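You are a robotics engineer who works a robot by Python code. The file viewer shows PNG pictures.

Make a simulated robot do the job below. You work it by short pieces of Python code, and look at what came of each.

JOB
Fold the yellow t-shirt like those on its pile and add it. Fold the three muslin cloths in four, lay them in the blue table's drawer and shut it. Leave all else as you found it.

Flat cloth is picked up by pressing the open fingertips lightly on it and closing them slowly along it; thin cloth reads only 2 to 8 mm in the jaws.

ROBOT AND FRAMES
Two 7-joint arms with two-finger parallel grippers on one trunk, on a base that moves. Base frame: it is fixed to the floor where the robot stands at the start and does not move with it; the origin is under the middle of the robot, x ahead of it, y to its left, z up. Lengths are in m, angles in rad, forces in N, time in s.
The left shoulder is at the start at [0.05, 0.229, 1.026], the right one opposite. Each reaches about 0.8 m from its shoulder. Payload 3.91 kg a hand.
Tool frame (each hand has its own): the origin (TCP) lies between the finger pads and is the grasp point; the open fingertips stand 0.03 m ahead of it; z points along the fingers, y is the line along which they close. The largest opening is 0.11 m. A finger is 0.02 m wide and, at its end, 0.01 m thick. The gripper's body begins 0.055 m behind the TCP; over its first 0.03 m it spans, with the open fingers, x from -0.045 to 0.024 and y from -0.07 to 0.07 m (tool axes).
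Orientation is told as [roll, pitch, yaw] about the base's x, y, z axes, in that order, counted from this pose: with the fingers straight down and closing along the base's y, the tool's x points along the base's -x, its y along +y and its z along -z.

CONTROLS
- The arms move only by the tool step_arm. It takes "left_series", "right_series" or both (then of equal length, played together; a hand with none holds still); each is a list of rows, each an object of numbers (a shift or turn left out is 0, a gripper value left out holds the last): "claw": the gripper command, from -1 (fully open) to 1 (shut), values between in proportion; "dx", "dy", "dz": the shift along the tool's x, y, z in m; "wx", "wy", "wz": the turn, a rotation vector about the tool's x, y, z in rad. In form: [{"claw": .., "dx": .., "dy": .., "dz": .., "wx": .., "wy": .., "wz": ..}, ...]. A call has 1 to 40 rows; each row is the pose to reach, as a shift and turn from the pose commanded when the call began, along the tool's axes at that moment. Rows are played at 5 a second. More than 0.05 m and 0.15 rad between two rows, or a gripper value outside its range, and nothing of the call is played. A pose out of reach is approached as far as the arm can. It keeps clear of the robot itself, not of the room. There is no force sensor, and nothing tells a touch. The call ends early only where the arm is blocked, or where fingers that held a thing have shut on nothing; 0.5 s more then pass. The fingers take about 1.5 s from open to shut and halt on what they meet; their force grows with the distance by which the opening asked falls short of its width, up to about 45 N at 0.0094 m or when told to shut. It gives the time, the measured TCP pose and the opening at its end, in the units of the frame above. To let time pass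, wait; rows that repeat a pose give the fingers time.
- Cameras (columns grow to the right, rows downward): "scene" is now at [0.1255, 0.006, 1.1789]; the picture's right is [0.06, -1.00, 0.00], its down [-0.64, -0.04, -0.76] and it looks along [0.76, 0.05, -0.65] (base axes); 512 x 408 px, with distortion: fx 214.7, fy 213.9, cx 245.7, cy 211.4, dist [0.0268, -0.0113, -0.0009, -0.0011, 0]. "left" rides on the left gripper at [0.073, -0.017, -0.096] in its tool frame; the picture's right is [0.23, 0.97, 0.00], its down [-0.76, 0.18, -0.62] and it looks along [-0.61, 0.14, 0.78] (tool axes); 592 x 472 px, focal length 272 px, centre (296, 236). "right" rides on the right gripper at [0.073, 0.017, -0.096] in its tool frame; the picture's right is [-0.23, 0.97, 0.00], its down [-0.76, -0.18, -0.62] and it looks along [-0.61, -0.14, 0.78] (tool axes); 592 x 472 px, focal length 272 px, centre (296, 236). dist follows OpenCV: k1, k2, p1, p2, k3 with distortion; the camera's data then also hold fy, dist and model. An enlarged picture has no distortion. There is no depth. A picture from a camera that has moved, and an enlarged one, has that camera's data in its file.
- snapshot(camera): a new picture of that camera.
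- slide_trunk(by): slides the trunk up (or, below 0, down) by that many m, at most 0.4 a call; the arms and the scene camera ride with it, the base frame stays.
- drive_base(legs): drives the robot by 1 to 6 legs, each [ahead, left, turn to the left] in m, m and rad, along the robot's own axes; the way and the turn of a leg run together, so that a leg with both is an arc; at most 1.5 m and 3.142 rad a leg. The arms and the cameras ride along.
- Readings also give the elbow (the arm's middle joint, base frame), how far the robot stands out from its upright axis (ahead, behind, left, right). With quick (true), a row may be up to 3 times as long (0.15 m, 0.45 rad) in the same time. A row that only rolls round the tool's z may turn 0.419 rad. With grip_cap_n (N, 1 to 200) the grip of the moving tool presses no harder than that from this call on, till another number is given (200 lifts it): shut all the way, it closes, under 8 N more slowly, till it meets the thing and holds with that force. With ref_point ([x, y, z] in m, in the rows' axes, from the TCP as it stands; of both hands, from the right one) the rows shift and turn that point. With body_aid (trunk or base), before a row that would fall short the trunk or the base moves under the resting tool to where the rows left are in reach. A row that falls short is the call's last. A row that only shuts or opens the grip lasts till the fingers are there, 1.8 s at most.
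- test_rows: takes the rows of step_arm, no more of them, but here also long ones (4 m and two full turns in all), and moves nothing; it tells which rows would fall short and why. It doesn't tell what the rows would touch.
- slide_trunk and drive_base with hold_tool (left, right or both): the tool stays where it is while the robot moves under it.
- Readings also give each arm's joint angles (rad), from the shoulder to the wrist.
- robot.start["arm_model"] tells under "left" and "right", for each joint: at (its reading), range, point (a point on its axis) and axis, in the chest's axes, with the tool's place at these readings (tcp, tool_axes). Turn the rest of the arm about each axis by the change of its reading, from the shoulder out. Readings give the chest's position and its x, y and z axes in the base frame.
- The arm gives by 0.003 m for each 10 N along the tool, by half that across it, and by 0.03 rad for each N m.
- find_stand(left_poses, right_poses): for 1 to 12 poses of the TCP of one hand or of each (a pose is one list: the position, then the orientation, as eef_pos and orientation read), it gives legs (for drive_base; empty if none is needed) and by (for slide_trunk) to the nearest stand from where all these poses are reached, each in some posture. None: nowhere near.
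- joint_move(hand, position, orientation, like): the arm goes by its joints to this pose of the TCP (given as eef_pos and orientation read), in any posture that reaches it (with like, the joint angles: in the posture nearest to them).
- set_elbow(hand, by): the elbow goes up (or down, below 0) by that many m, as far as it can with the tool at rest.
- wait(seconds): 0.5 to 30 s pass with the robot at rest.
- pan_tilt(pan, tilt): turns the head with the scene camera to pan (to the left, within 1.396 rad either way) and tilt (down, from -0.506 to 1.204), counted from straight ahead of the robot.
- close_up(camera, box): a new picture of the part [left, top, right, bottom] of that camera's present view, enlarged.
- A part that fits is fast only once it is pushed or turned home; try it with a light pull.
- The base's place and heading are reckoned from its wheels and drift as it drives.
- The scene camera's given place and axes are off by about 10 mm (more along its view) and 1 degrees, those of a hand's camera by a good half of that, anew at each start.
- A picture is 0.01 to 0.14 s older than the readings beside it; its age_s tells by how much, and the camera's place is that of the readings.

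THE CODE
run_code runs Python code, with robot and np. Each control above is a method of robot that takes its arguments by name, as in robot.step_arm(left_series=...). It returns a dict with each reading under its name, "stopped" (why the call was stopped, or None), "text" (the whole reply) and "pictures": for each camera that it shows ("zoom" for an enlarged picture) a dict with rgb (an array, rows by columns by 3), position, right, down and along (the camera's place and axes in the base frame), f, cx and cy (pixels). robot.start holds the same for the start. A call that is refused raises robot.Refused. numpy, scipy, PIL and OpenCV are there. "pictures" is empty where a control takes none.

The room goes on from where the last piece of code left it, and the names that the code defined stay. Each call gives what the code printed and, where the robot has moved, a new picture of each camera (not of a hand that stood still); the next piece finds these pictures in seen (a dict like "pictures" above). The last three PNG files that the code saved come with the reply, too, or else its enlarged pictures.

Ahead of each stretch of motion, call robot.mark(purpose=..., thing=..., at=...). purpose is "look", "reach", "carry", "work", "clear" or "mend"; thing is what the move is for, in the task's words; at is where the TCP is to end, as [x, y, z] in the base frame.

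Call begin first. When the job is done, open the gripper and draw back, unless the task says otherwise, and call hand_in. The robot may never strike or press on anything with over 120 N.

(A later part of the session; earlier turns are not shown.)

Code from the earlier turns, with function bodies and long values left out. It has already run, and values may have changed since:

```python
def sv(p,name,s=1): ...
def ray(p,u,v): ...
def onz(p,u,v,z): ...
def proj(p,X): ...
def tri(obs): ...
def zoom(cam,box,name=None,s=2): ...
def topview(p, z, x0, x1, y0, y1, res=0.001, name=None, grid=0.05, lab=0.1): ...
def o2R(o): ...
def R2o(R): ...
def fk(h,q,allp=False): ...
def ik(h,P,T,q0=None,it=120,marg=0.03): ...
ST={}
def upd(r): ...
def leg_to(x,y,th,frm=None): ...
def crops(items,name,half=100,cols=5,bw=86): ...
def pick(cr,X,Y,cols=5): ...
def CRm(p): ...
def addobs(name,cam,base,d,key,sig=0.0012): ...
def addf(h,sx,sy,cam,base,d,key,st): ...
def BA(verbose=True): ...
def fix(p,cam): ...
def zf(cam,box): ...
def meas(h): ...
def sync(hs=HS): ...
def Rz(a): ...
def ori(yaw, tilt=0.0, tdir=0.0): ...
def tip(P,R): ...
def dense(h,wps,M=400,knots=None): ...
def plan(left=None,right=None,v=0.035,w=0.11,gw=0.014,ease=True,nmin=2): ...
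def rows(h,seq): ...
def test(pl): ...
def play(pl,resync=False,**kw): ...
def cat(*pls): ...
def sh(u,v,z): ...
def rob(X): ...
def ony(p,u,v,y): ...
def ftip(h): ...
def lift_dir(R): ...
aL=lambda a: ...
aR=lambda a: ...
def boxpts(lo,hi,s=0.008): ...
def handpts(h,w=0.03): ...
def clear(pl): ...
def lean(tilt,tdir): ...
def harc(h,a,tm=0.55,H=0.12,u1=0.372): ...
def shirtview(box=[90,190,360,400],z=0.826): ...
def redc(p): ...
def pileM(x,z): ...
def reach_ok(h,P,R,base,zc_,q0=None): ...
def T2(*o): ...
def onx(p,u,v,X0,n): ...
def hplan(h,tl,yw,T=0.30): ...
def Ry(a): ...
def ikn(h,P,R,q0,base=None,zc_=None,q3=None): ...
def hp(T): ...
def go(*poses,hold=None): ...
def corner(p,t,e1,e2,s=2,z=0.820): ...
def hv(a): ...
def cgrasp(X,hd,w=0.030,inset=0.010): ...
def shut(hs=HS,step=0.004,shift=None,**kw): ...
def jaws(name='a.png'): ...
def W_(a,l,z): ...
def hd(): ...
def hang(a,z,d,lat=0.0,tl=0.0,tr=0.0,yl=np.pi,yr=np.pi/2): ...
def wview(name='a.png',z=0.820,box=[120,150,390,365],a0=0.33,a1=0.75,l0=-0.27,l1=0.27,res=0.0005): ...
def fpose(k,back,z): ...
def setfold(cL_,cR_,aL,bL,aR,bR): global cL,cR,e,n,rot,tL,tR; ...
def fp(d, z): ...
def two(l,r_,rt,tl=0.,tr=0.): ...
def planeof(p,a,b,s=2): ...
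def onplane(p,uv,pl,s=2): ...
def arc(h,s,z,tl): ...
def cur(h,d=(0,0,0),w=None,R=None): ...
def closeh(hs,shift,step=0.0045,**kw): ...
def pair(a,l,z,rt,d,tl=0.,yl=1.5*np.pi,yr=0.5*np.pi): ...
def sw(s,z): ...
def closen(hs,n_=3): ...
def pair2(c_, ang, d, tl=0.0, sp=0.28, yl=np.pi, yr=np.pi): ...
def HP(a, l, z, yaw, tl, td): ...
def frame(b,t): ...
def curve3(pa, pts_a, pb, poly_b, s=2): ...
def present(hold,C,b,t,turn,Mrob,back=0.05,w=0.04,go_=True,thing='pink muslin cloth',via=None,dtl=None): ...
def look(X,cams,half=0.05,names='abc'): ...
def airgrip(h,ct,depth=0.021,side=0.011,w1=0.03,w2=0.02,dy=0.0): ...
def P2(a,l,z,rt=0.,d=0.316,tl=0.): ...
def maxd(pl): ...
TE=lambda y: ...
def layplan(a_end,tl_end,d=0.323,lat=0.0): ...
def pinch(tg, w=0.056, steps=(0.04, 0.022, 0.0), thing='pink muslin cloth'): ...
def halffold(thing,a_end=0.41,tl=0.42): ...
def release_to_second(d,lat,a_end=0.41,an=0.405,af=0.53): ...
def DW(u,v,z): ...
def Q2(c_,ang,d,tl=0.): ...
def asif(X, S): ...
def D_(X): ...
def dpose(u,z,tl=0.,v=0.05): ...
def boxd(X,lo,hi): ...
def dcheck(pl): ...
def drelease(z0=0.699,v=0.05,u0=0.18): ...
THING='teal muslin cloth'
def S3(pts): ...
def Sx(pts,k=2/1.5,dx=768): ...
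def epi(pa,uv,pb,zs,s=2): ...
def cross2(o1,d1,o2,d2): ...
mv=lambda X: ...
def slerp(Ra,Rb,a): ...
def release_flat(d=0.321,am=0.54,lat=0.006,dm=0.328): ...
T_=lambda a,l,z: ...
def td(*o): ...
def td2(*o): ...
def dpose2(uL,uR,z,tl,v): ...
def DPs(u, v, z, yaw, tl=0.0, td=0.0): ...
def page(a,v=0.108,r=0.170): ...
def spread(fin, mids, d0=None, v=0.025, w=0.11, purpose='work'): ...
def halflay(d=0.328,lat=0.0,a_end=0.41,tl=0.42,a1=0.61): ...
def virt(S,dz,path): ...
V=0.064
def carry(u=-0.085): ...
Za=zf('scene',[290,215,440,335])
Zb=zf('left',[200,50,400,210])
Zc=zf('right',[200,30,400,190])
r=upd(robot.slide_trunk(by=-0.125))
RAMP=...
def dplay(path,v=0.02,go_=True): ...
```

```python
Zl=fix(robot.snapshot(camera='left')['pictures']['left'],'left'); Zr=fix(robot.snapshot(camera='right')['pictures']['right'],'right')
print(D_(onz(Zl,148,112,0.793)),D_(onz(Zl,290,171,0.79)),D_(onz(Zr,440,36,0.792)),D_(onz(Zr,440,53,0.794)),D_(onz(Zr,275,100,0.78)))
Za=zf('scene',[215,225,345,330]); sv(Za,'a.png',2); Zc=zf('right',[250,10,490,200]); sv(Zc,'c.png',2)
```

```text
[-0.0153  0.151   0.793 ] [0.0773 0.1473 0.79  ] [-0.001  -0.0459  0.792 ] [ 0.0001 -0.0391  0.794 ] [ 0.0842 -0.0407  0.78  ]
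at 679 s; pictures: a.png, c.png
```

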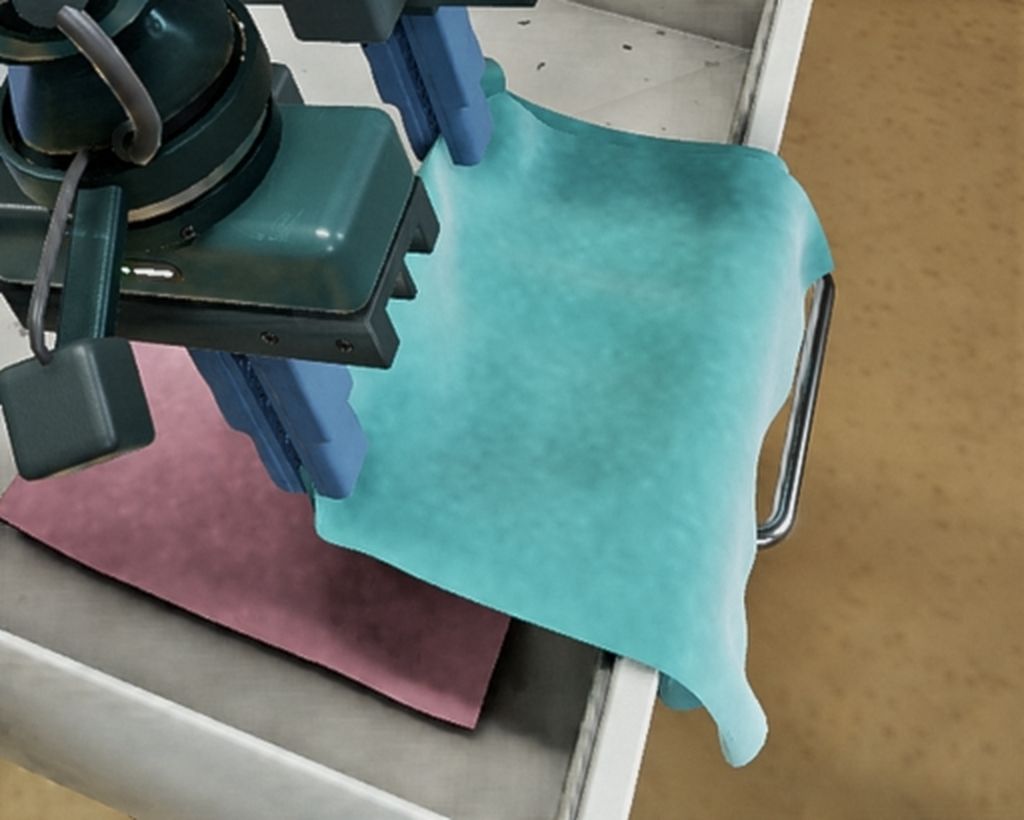

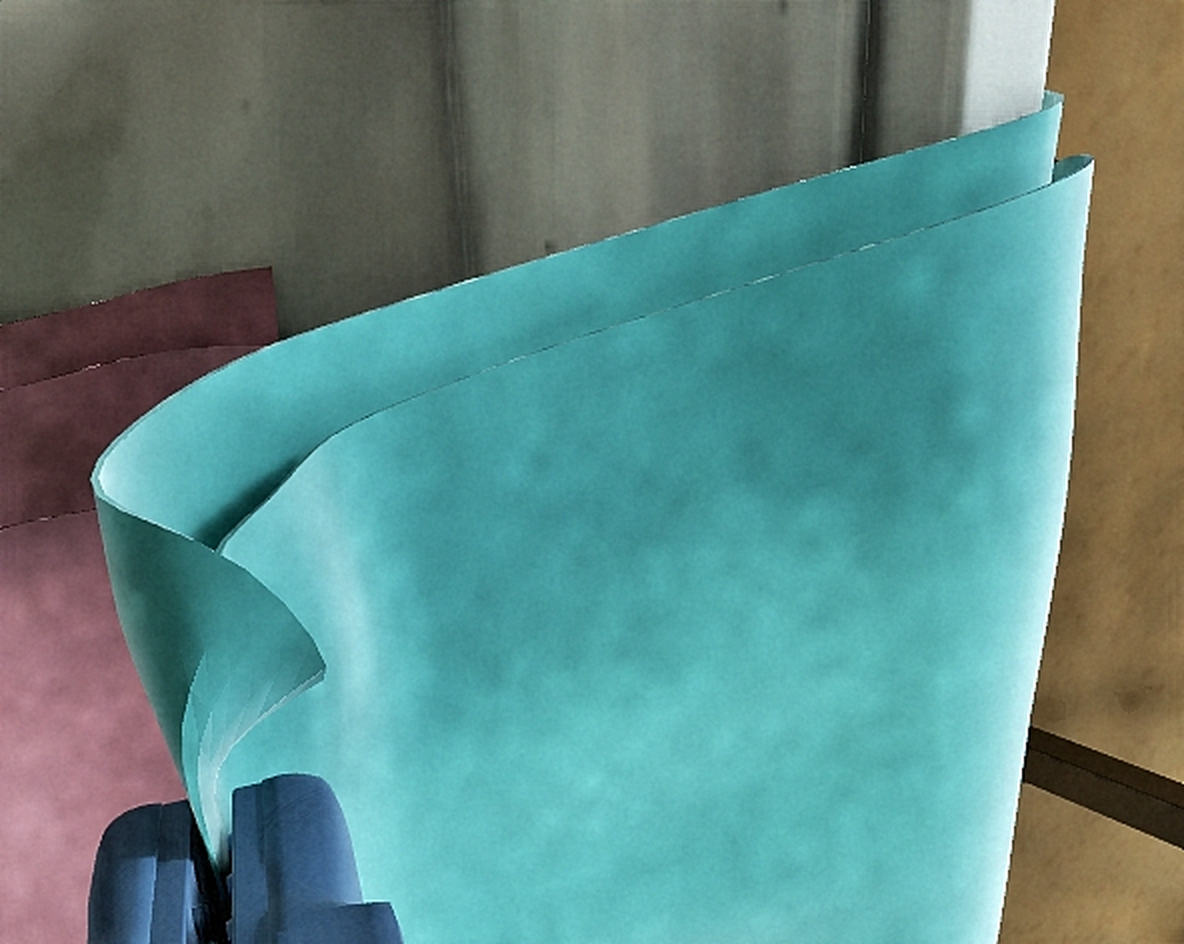

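```python
dplay(RAMP[5:],v=0.016)
Za=zf('scene',[195,225,325,330]); sv(Za,'a.png',2); Zc=zf('right',[250,20,560,270]); sv(Zc,'c.png',2); Zb=zf('left',[40,60,330,300]); sv(Zb,'b.png',2)
```

```text
10 rows: every row is in reach
hand-hand min 0.041 (end 0.041), lowest body z 0.792
{'table': np.float64(0.011), 'front': np.float64(0.084), 'near': np.float64(0.044), 'far': np.float64(0.104), 'floor': np.float64(0.028)}
left pos [0.6141 0.3608 0.7442] err [0.0004 0.0011 0.0003] rot [-0.0052 -0.0016  0.0018] w 0.0032 q [1.499, 0.414, -2.068, 1.688, -1.649, 0.977, -2.229] elb [0.846, 0.51, 1.083]
right pos [0.602  0.2291 0.743 ] err [-0.0001 -0.0001 -0.0009] rot [-0.0004 -0.004  -0.0008] w 0.0025 q [1.265, -0.154, -1.698, 0.653, -1.728, 1.375, 1.237] elb [0.368, 0.365, 1.0187]
t 681.5 chest [0.4241, 0.7364, 1.1129]
at 681 s; pictures: scene, right, left, a.png, c.png, b.png
```

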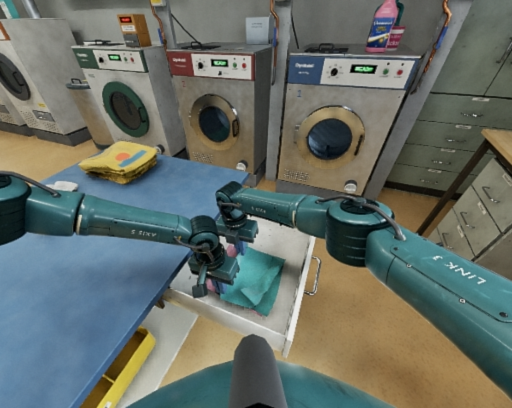

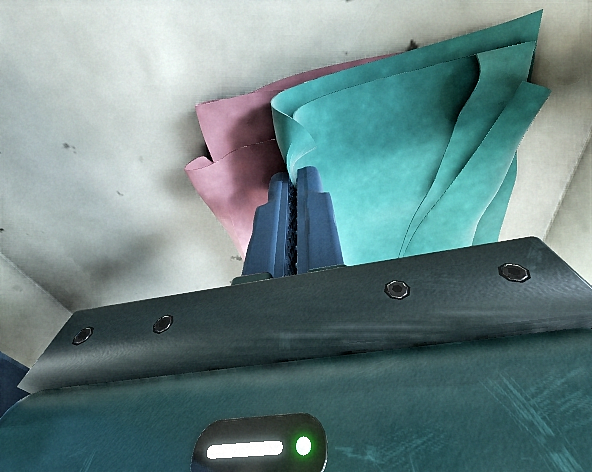

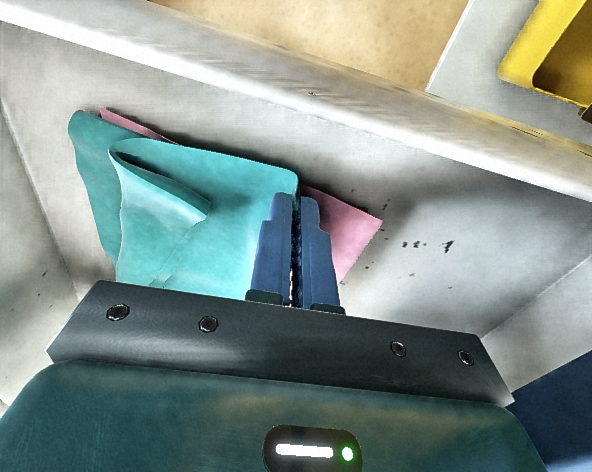

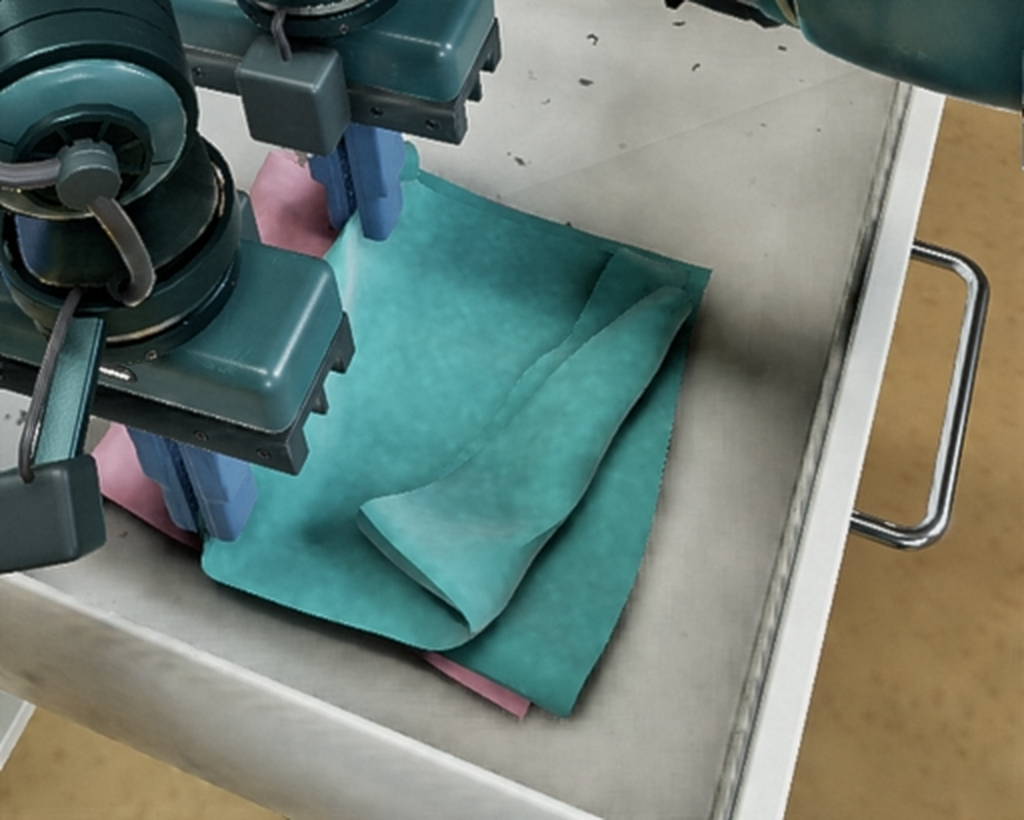

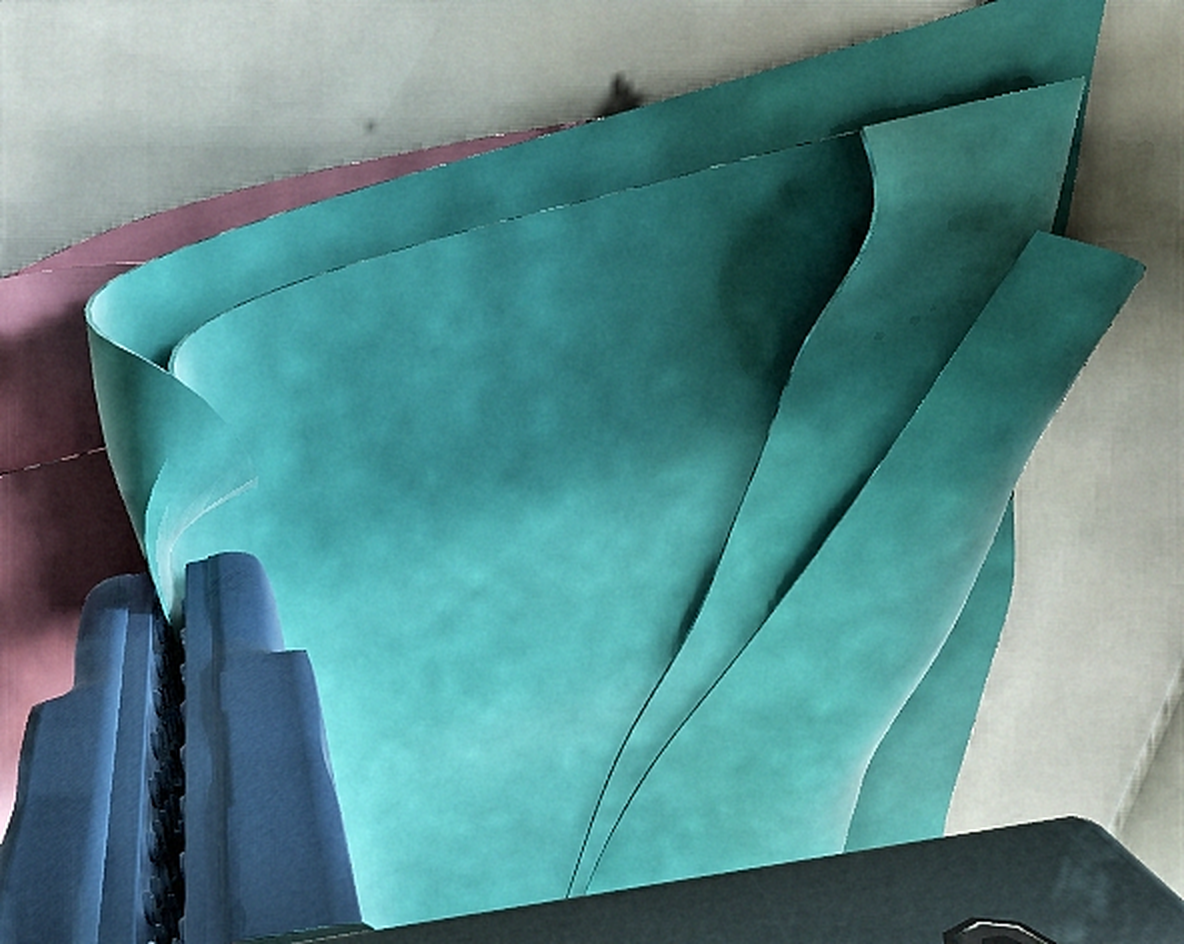

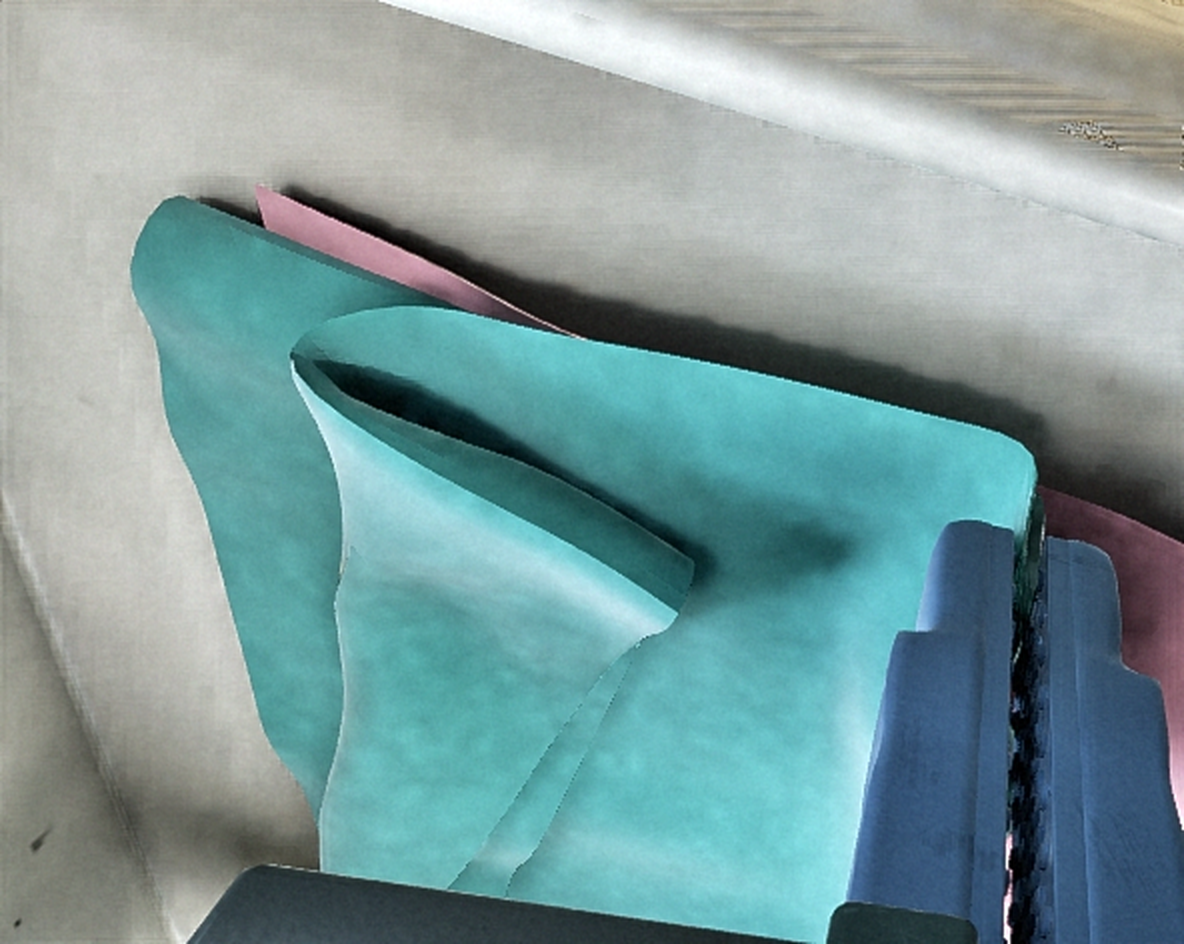

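```python
robot.mark(purpose='mend',thing=THING,at=list(dpose(0.075,0.826,-0.05,V)[1][0]))
dplay([(0.16,0.752,-0.12),(0.118,0.796,-0.1),(0.075,0.826,-0.05)],v=0.02)
Za=zf('scene',[205,235,335,340]); sv(Za,'a.png',2); Zc=zf('right',[220,20,460,230]); sv(Zc,'c.png',2); Zb=zf('left',[130,60,370,270]); sv(Zb,'b.png',2)
```

```text
10 rows: every row is in reach
hand-hand min 0.041 (end 0.041), lowest body z 0.798
{'table': np.float64(0.015), 'front': np.float64(0.076), 'near': np.float64(0.047), 'far': np.float64(0.107), 'floor': np.float64(0.034)}
left pos [0.5052 0.3701 0.8566] err [0.0006 0.0008 0.0006] rot [-0.0018  0.0022  0.0008] w 0.0032 q [1.702, 0.171, -1.915, 1.773, -1.485, 1.183, -1.962] elb [0.78, 0.4719, 1.145]
right pos [0.4933 0.2385 0.8553] err [ 0.0002 -0.0003 -0.0007] rot [-0.     -0.      0.0002] w 0.0025 q [1.461, 0.379, -1.623, 1.457, -1.669, 1.518, 1.471] elb [0.214, 0.313, 1.078]
t 683.9 chest [0.4242, 0.7364, 1.1116]
at 684 s; pictures: scene, right, left, a.png, c.png, b.png
```

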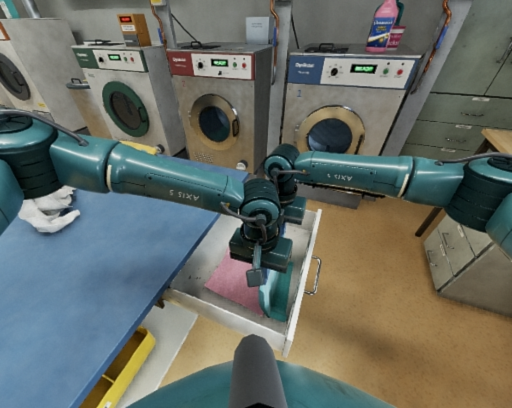

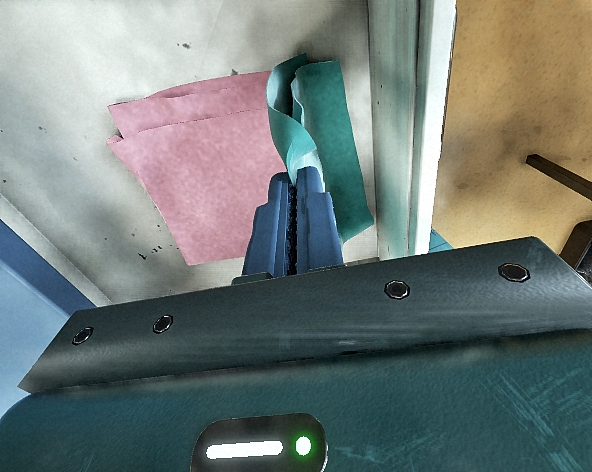

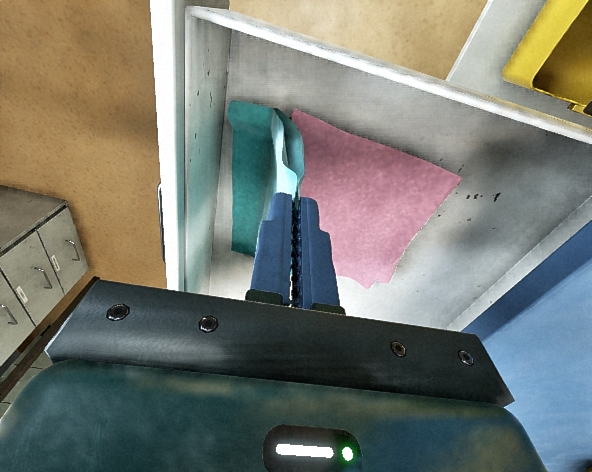

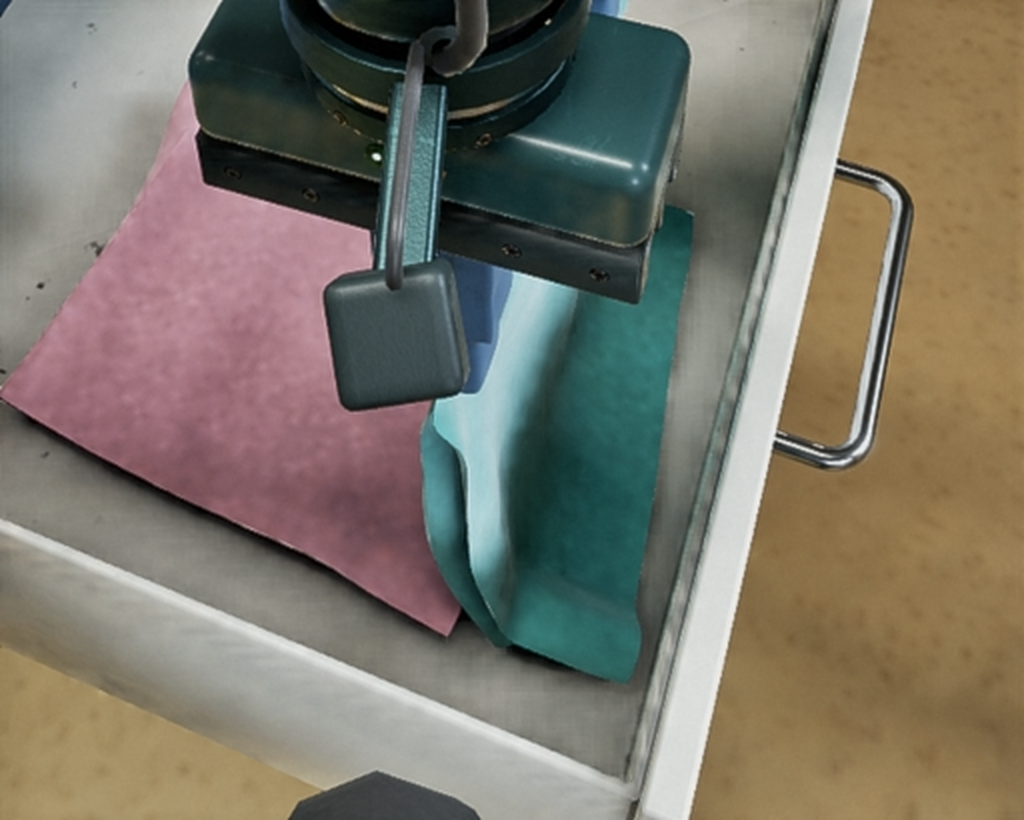

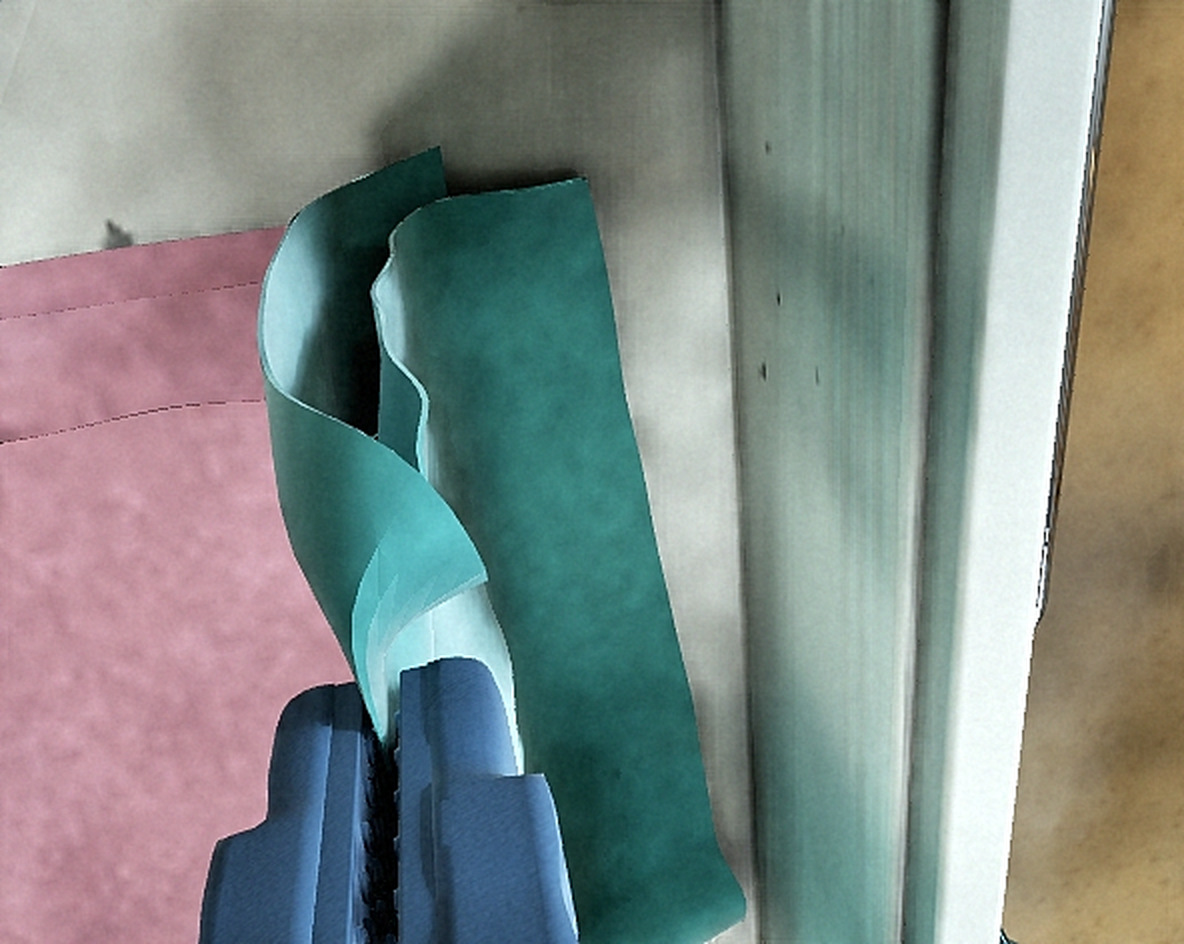

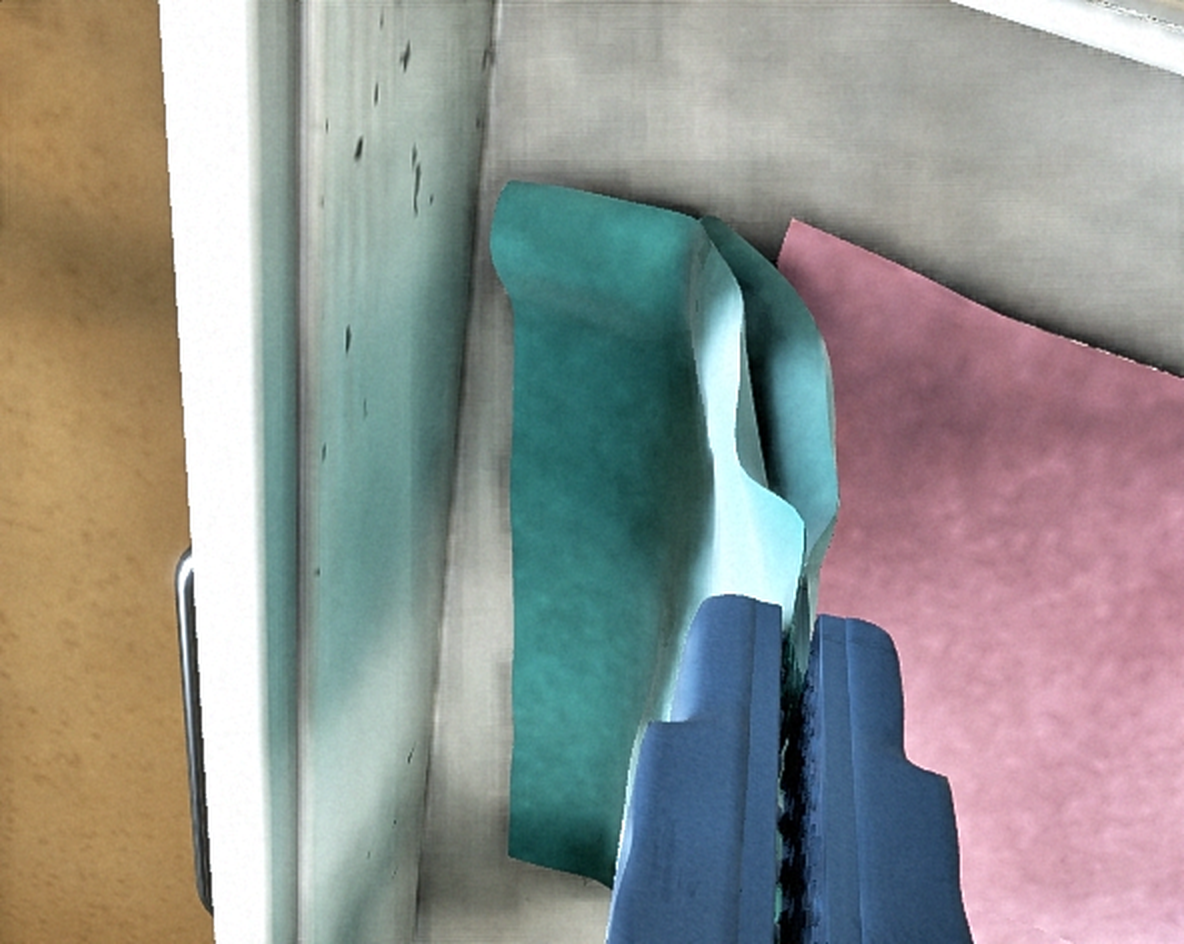

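```python
robot.mark(purpose='carry',thing=THING,at=list(dpose(0.183,0.714,-0.1,V)[1][0]))
dplay([(0.112,0.795,-0.08),(0.157,0.745,-0.1),(0.183,0.715,-0.1)],v=0.018)
Za=zf('scene',[195,225,325,330]); sv(Za,'a.png',2); Zc=zf('right',[170,0,590,280]); sv(Zc,'c.png',2); Zb=zf('left',[30,60,390,300]); sv(Zb,'b.png',2)
```

```text
11 rows: every row is in reach
hand-hand min 0.041 (end 0.041), lowest body z 0.793
{'table': np.float64(0.011), 'front': np.float64(0.079), 'near': np.float64(0.045), 'far': np.float64(0.104), 'floor': np.float64(0.029)}
left pos [0.6144 0.3603 0.7449] err [0.0007 0.0006 0.    ] rot [ 0.0016 -0.0042  0.0008] w 0.0032 q [1.501, 0.412, -2.063, 1.686, -1.639, 0.99, -2.236] elb [0.846, 0.5098, 1.0821]
right pos [0.6021 0.2296 0.7441] err [-0.      0.0004 -0.0008] rot [-0.0022 -0.0018 -0.0008] w 0.0025 q [1.269, -0.148, -1.695, 0.667, -1.735, 1.382, 1.244] elb [0.3671, 0.364, 1.019]
t 686.8 chest [0.4242, 0.7364, 1.1116]
at 687 s; pictures: scene, right, left, a.png, c.png, b.png
```

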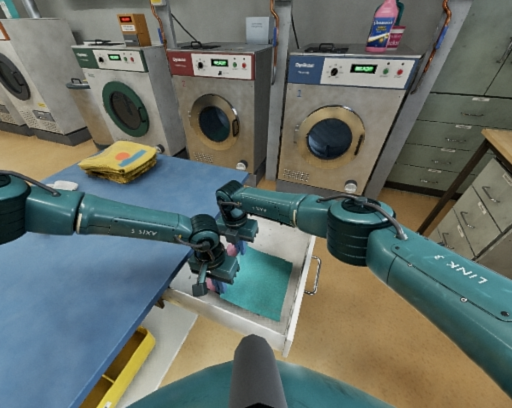

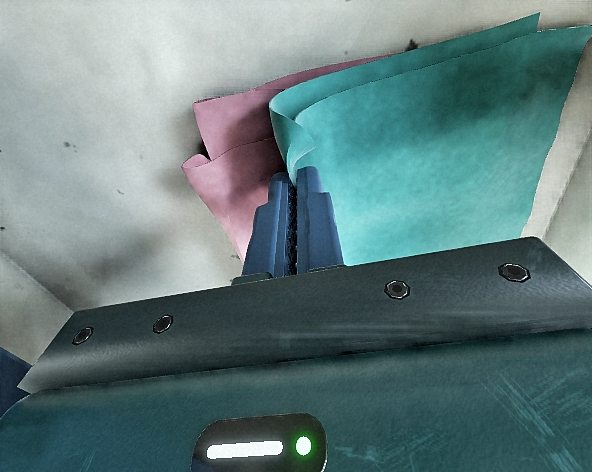

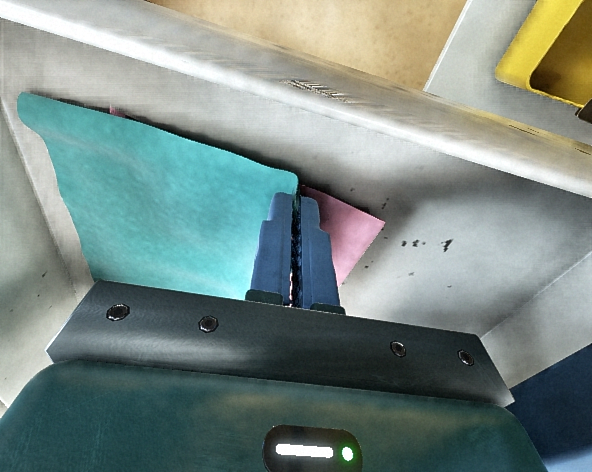

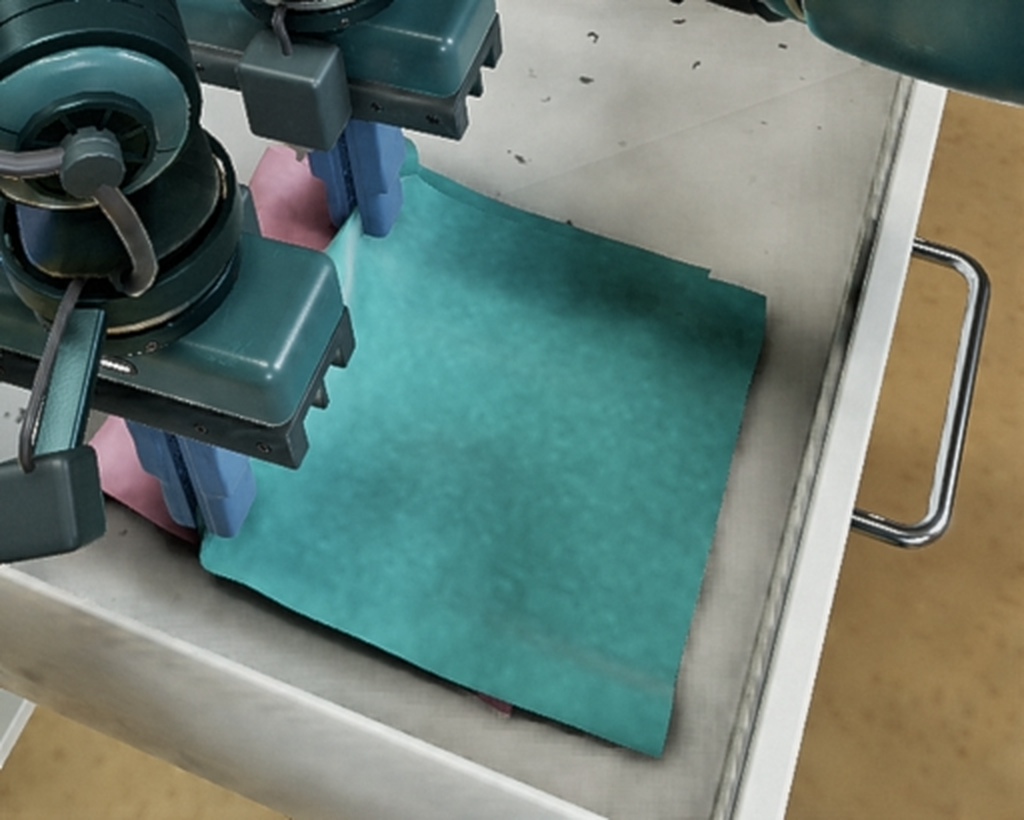

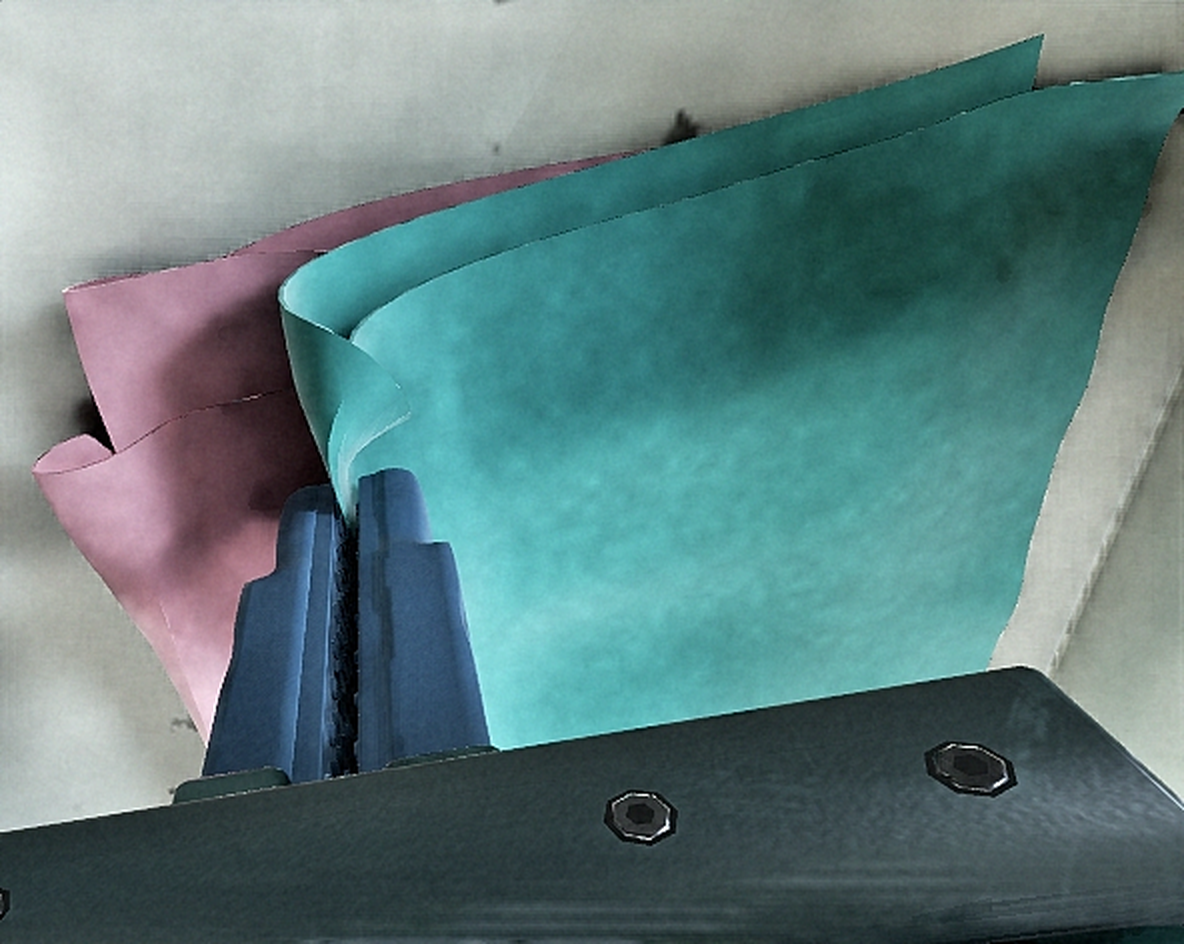

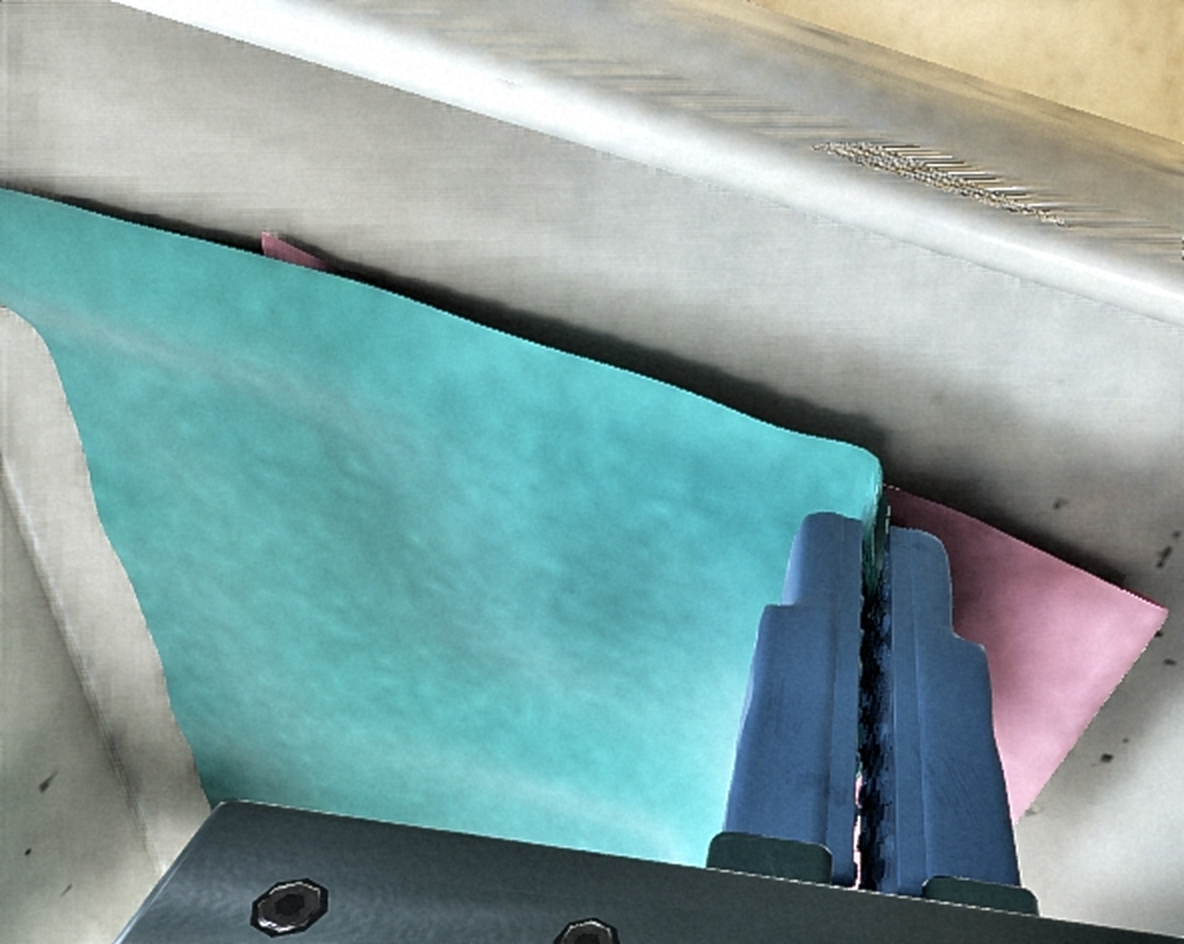

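```python
drelease(0.713,V,0.183)
Za=zf('scene',[195,225,325,330]); sv(Za,'a.png',2)
```

```text
12 rows: every row is in reach
hand-hand min 0.041 (end 0.041), lowest body z 0.791
{'table': np.float64(0.006), 'front': np.float64(0.128), 'near': np.float64(0.044), 'far': np.float64(0.102), 'floor': np.float64(0.027)}
left pos [0.6193 0.3599 0.8903] err [0.0002 0.0007 0.0003] rot [-0.0033 -0.0037 -0.0012] w 0.035 q [1.812, 0.433, -1.951, 1.855, -1.464, 1.29, -2.159] elb [0.849, 0.518, 1.1729]
right pos [0.6071 0.2287 0.8898] err [-0.0005  0.     -0.0002] rot [ 0.0018 -0.0022 -0.0048] w 0.0343 q [1.497, 0.056, -1.555, 1.068, -1.63, 1.494, 1.4] elb [0.313, 0.3259, 1.0879]
t 689.7 chest [0.4242, 0.7364, 1.1108]
at 690 s; pictures: scene, right, left, a.png
```

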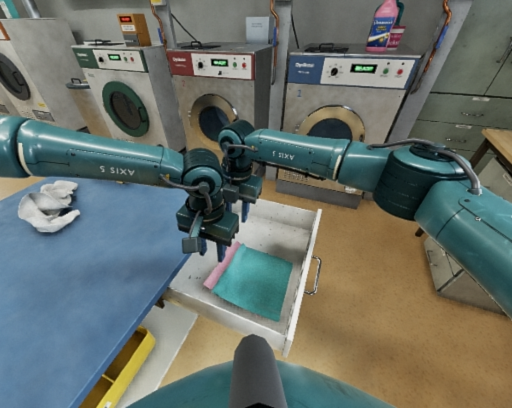

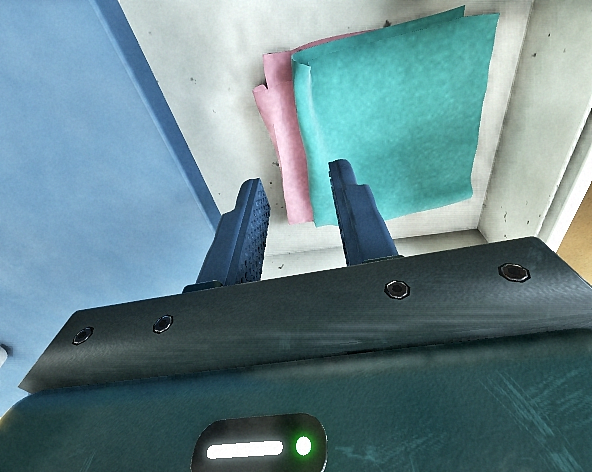

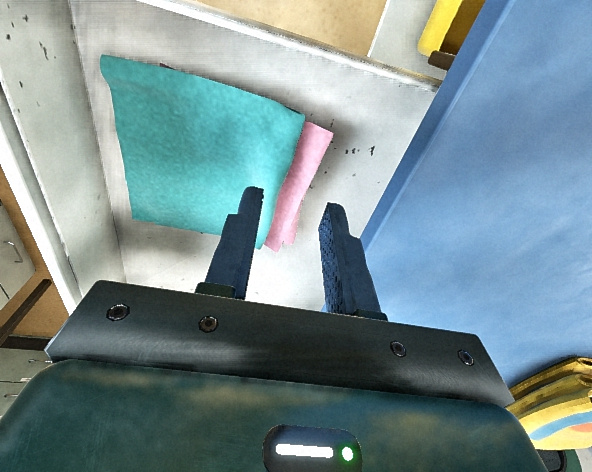

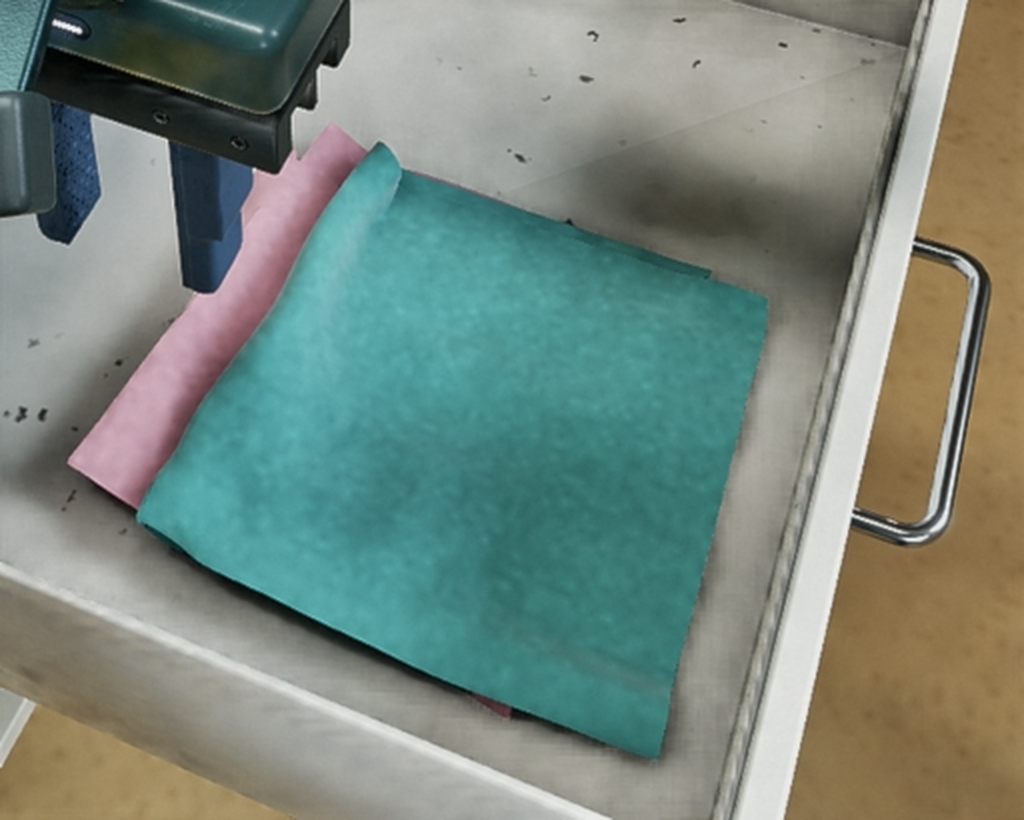

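```python
THING='white muslin cloth'
Wa=zf('scene',[5,168,100,244]); sv(Wa,'a.png',2)
print(ST['head pan, tilt'],ST['chest position'])
for u,v in [(20,212),(45,231),(78,213),(75,184),(45,186)]:
    p=fix(seen['scene'],'scene'); X=onz(p,u,v,0.83); print(X,rob(X))
```

```text
[0.002, 0.719] [0.4242, 0.7364, 1.1108]
[1.2504 0.3422 0.83  ] [0.625  0.6692 0.83  ]
[1.1037 0.3826 0.83  ] [0.5428 0.5413 0.83  ]
[1.0788 0.3    0.83  ] [0.6143 0.4929 0.83  ]
[1.2165 0.1802 0.83  ] [0.7696 0.5888 0.83  ]
[1.3064 0.2173 0.83  ] [0.7609 0.6856 0.83  ]
at 690 s; pictures: a.png
```

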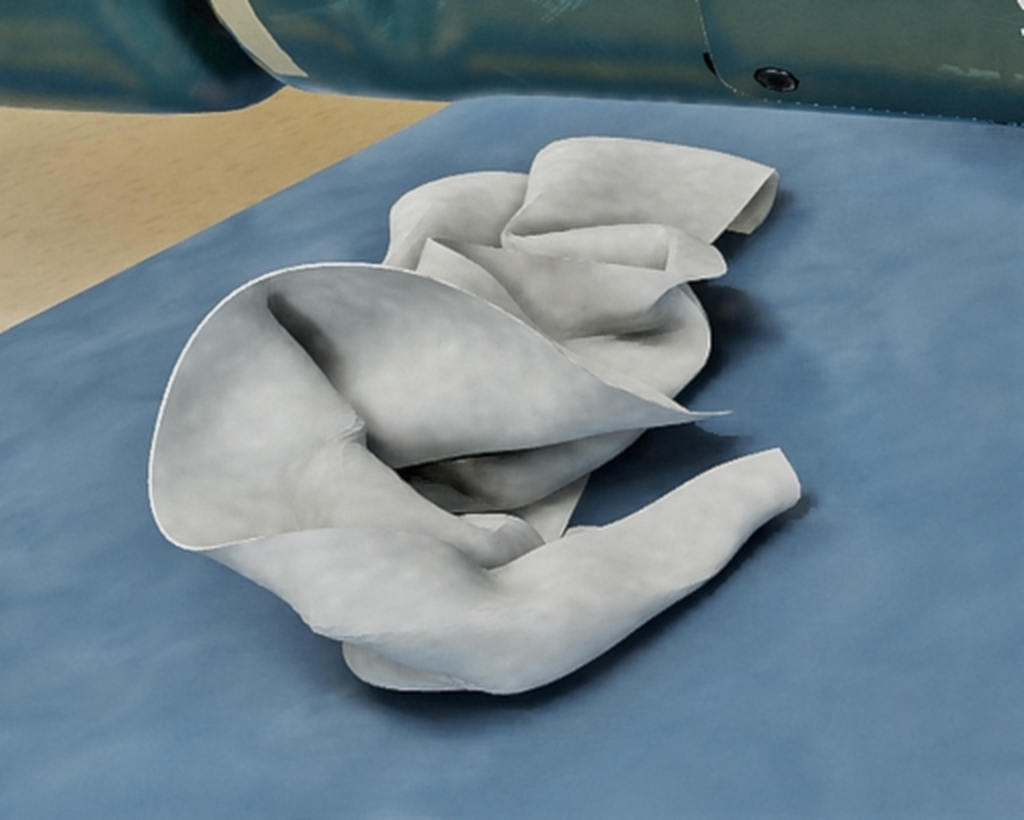

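```python
robot.mark(purpose='reach',thing=THING,at=[1.10,0.29,0.88])
r=upd(robot.slide_trunk(by=0.125)); sync(); print(r['stopped'],ST['chest position'],rob(ftip('left')),rob(ftip('right')))
Wb=zf('scene',[35,195,120,263]); sv(Wb,'b.png',2)
```

```text
None [0.4241, 0.7363, 1.2365] [0.4213 0.0736 0.984 ] [0.5432 0.023  0.9834]
at 692 s; pictures: scene, right, left, b.png
```

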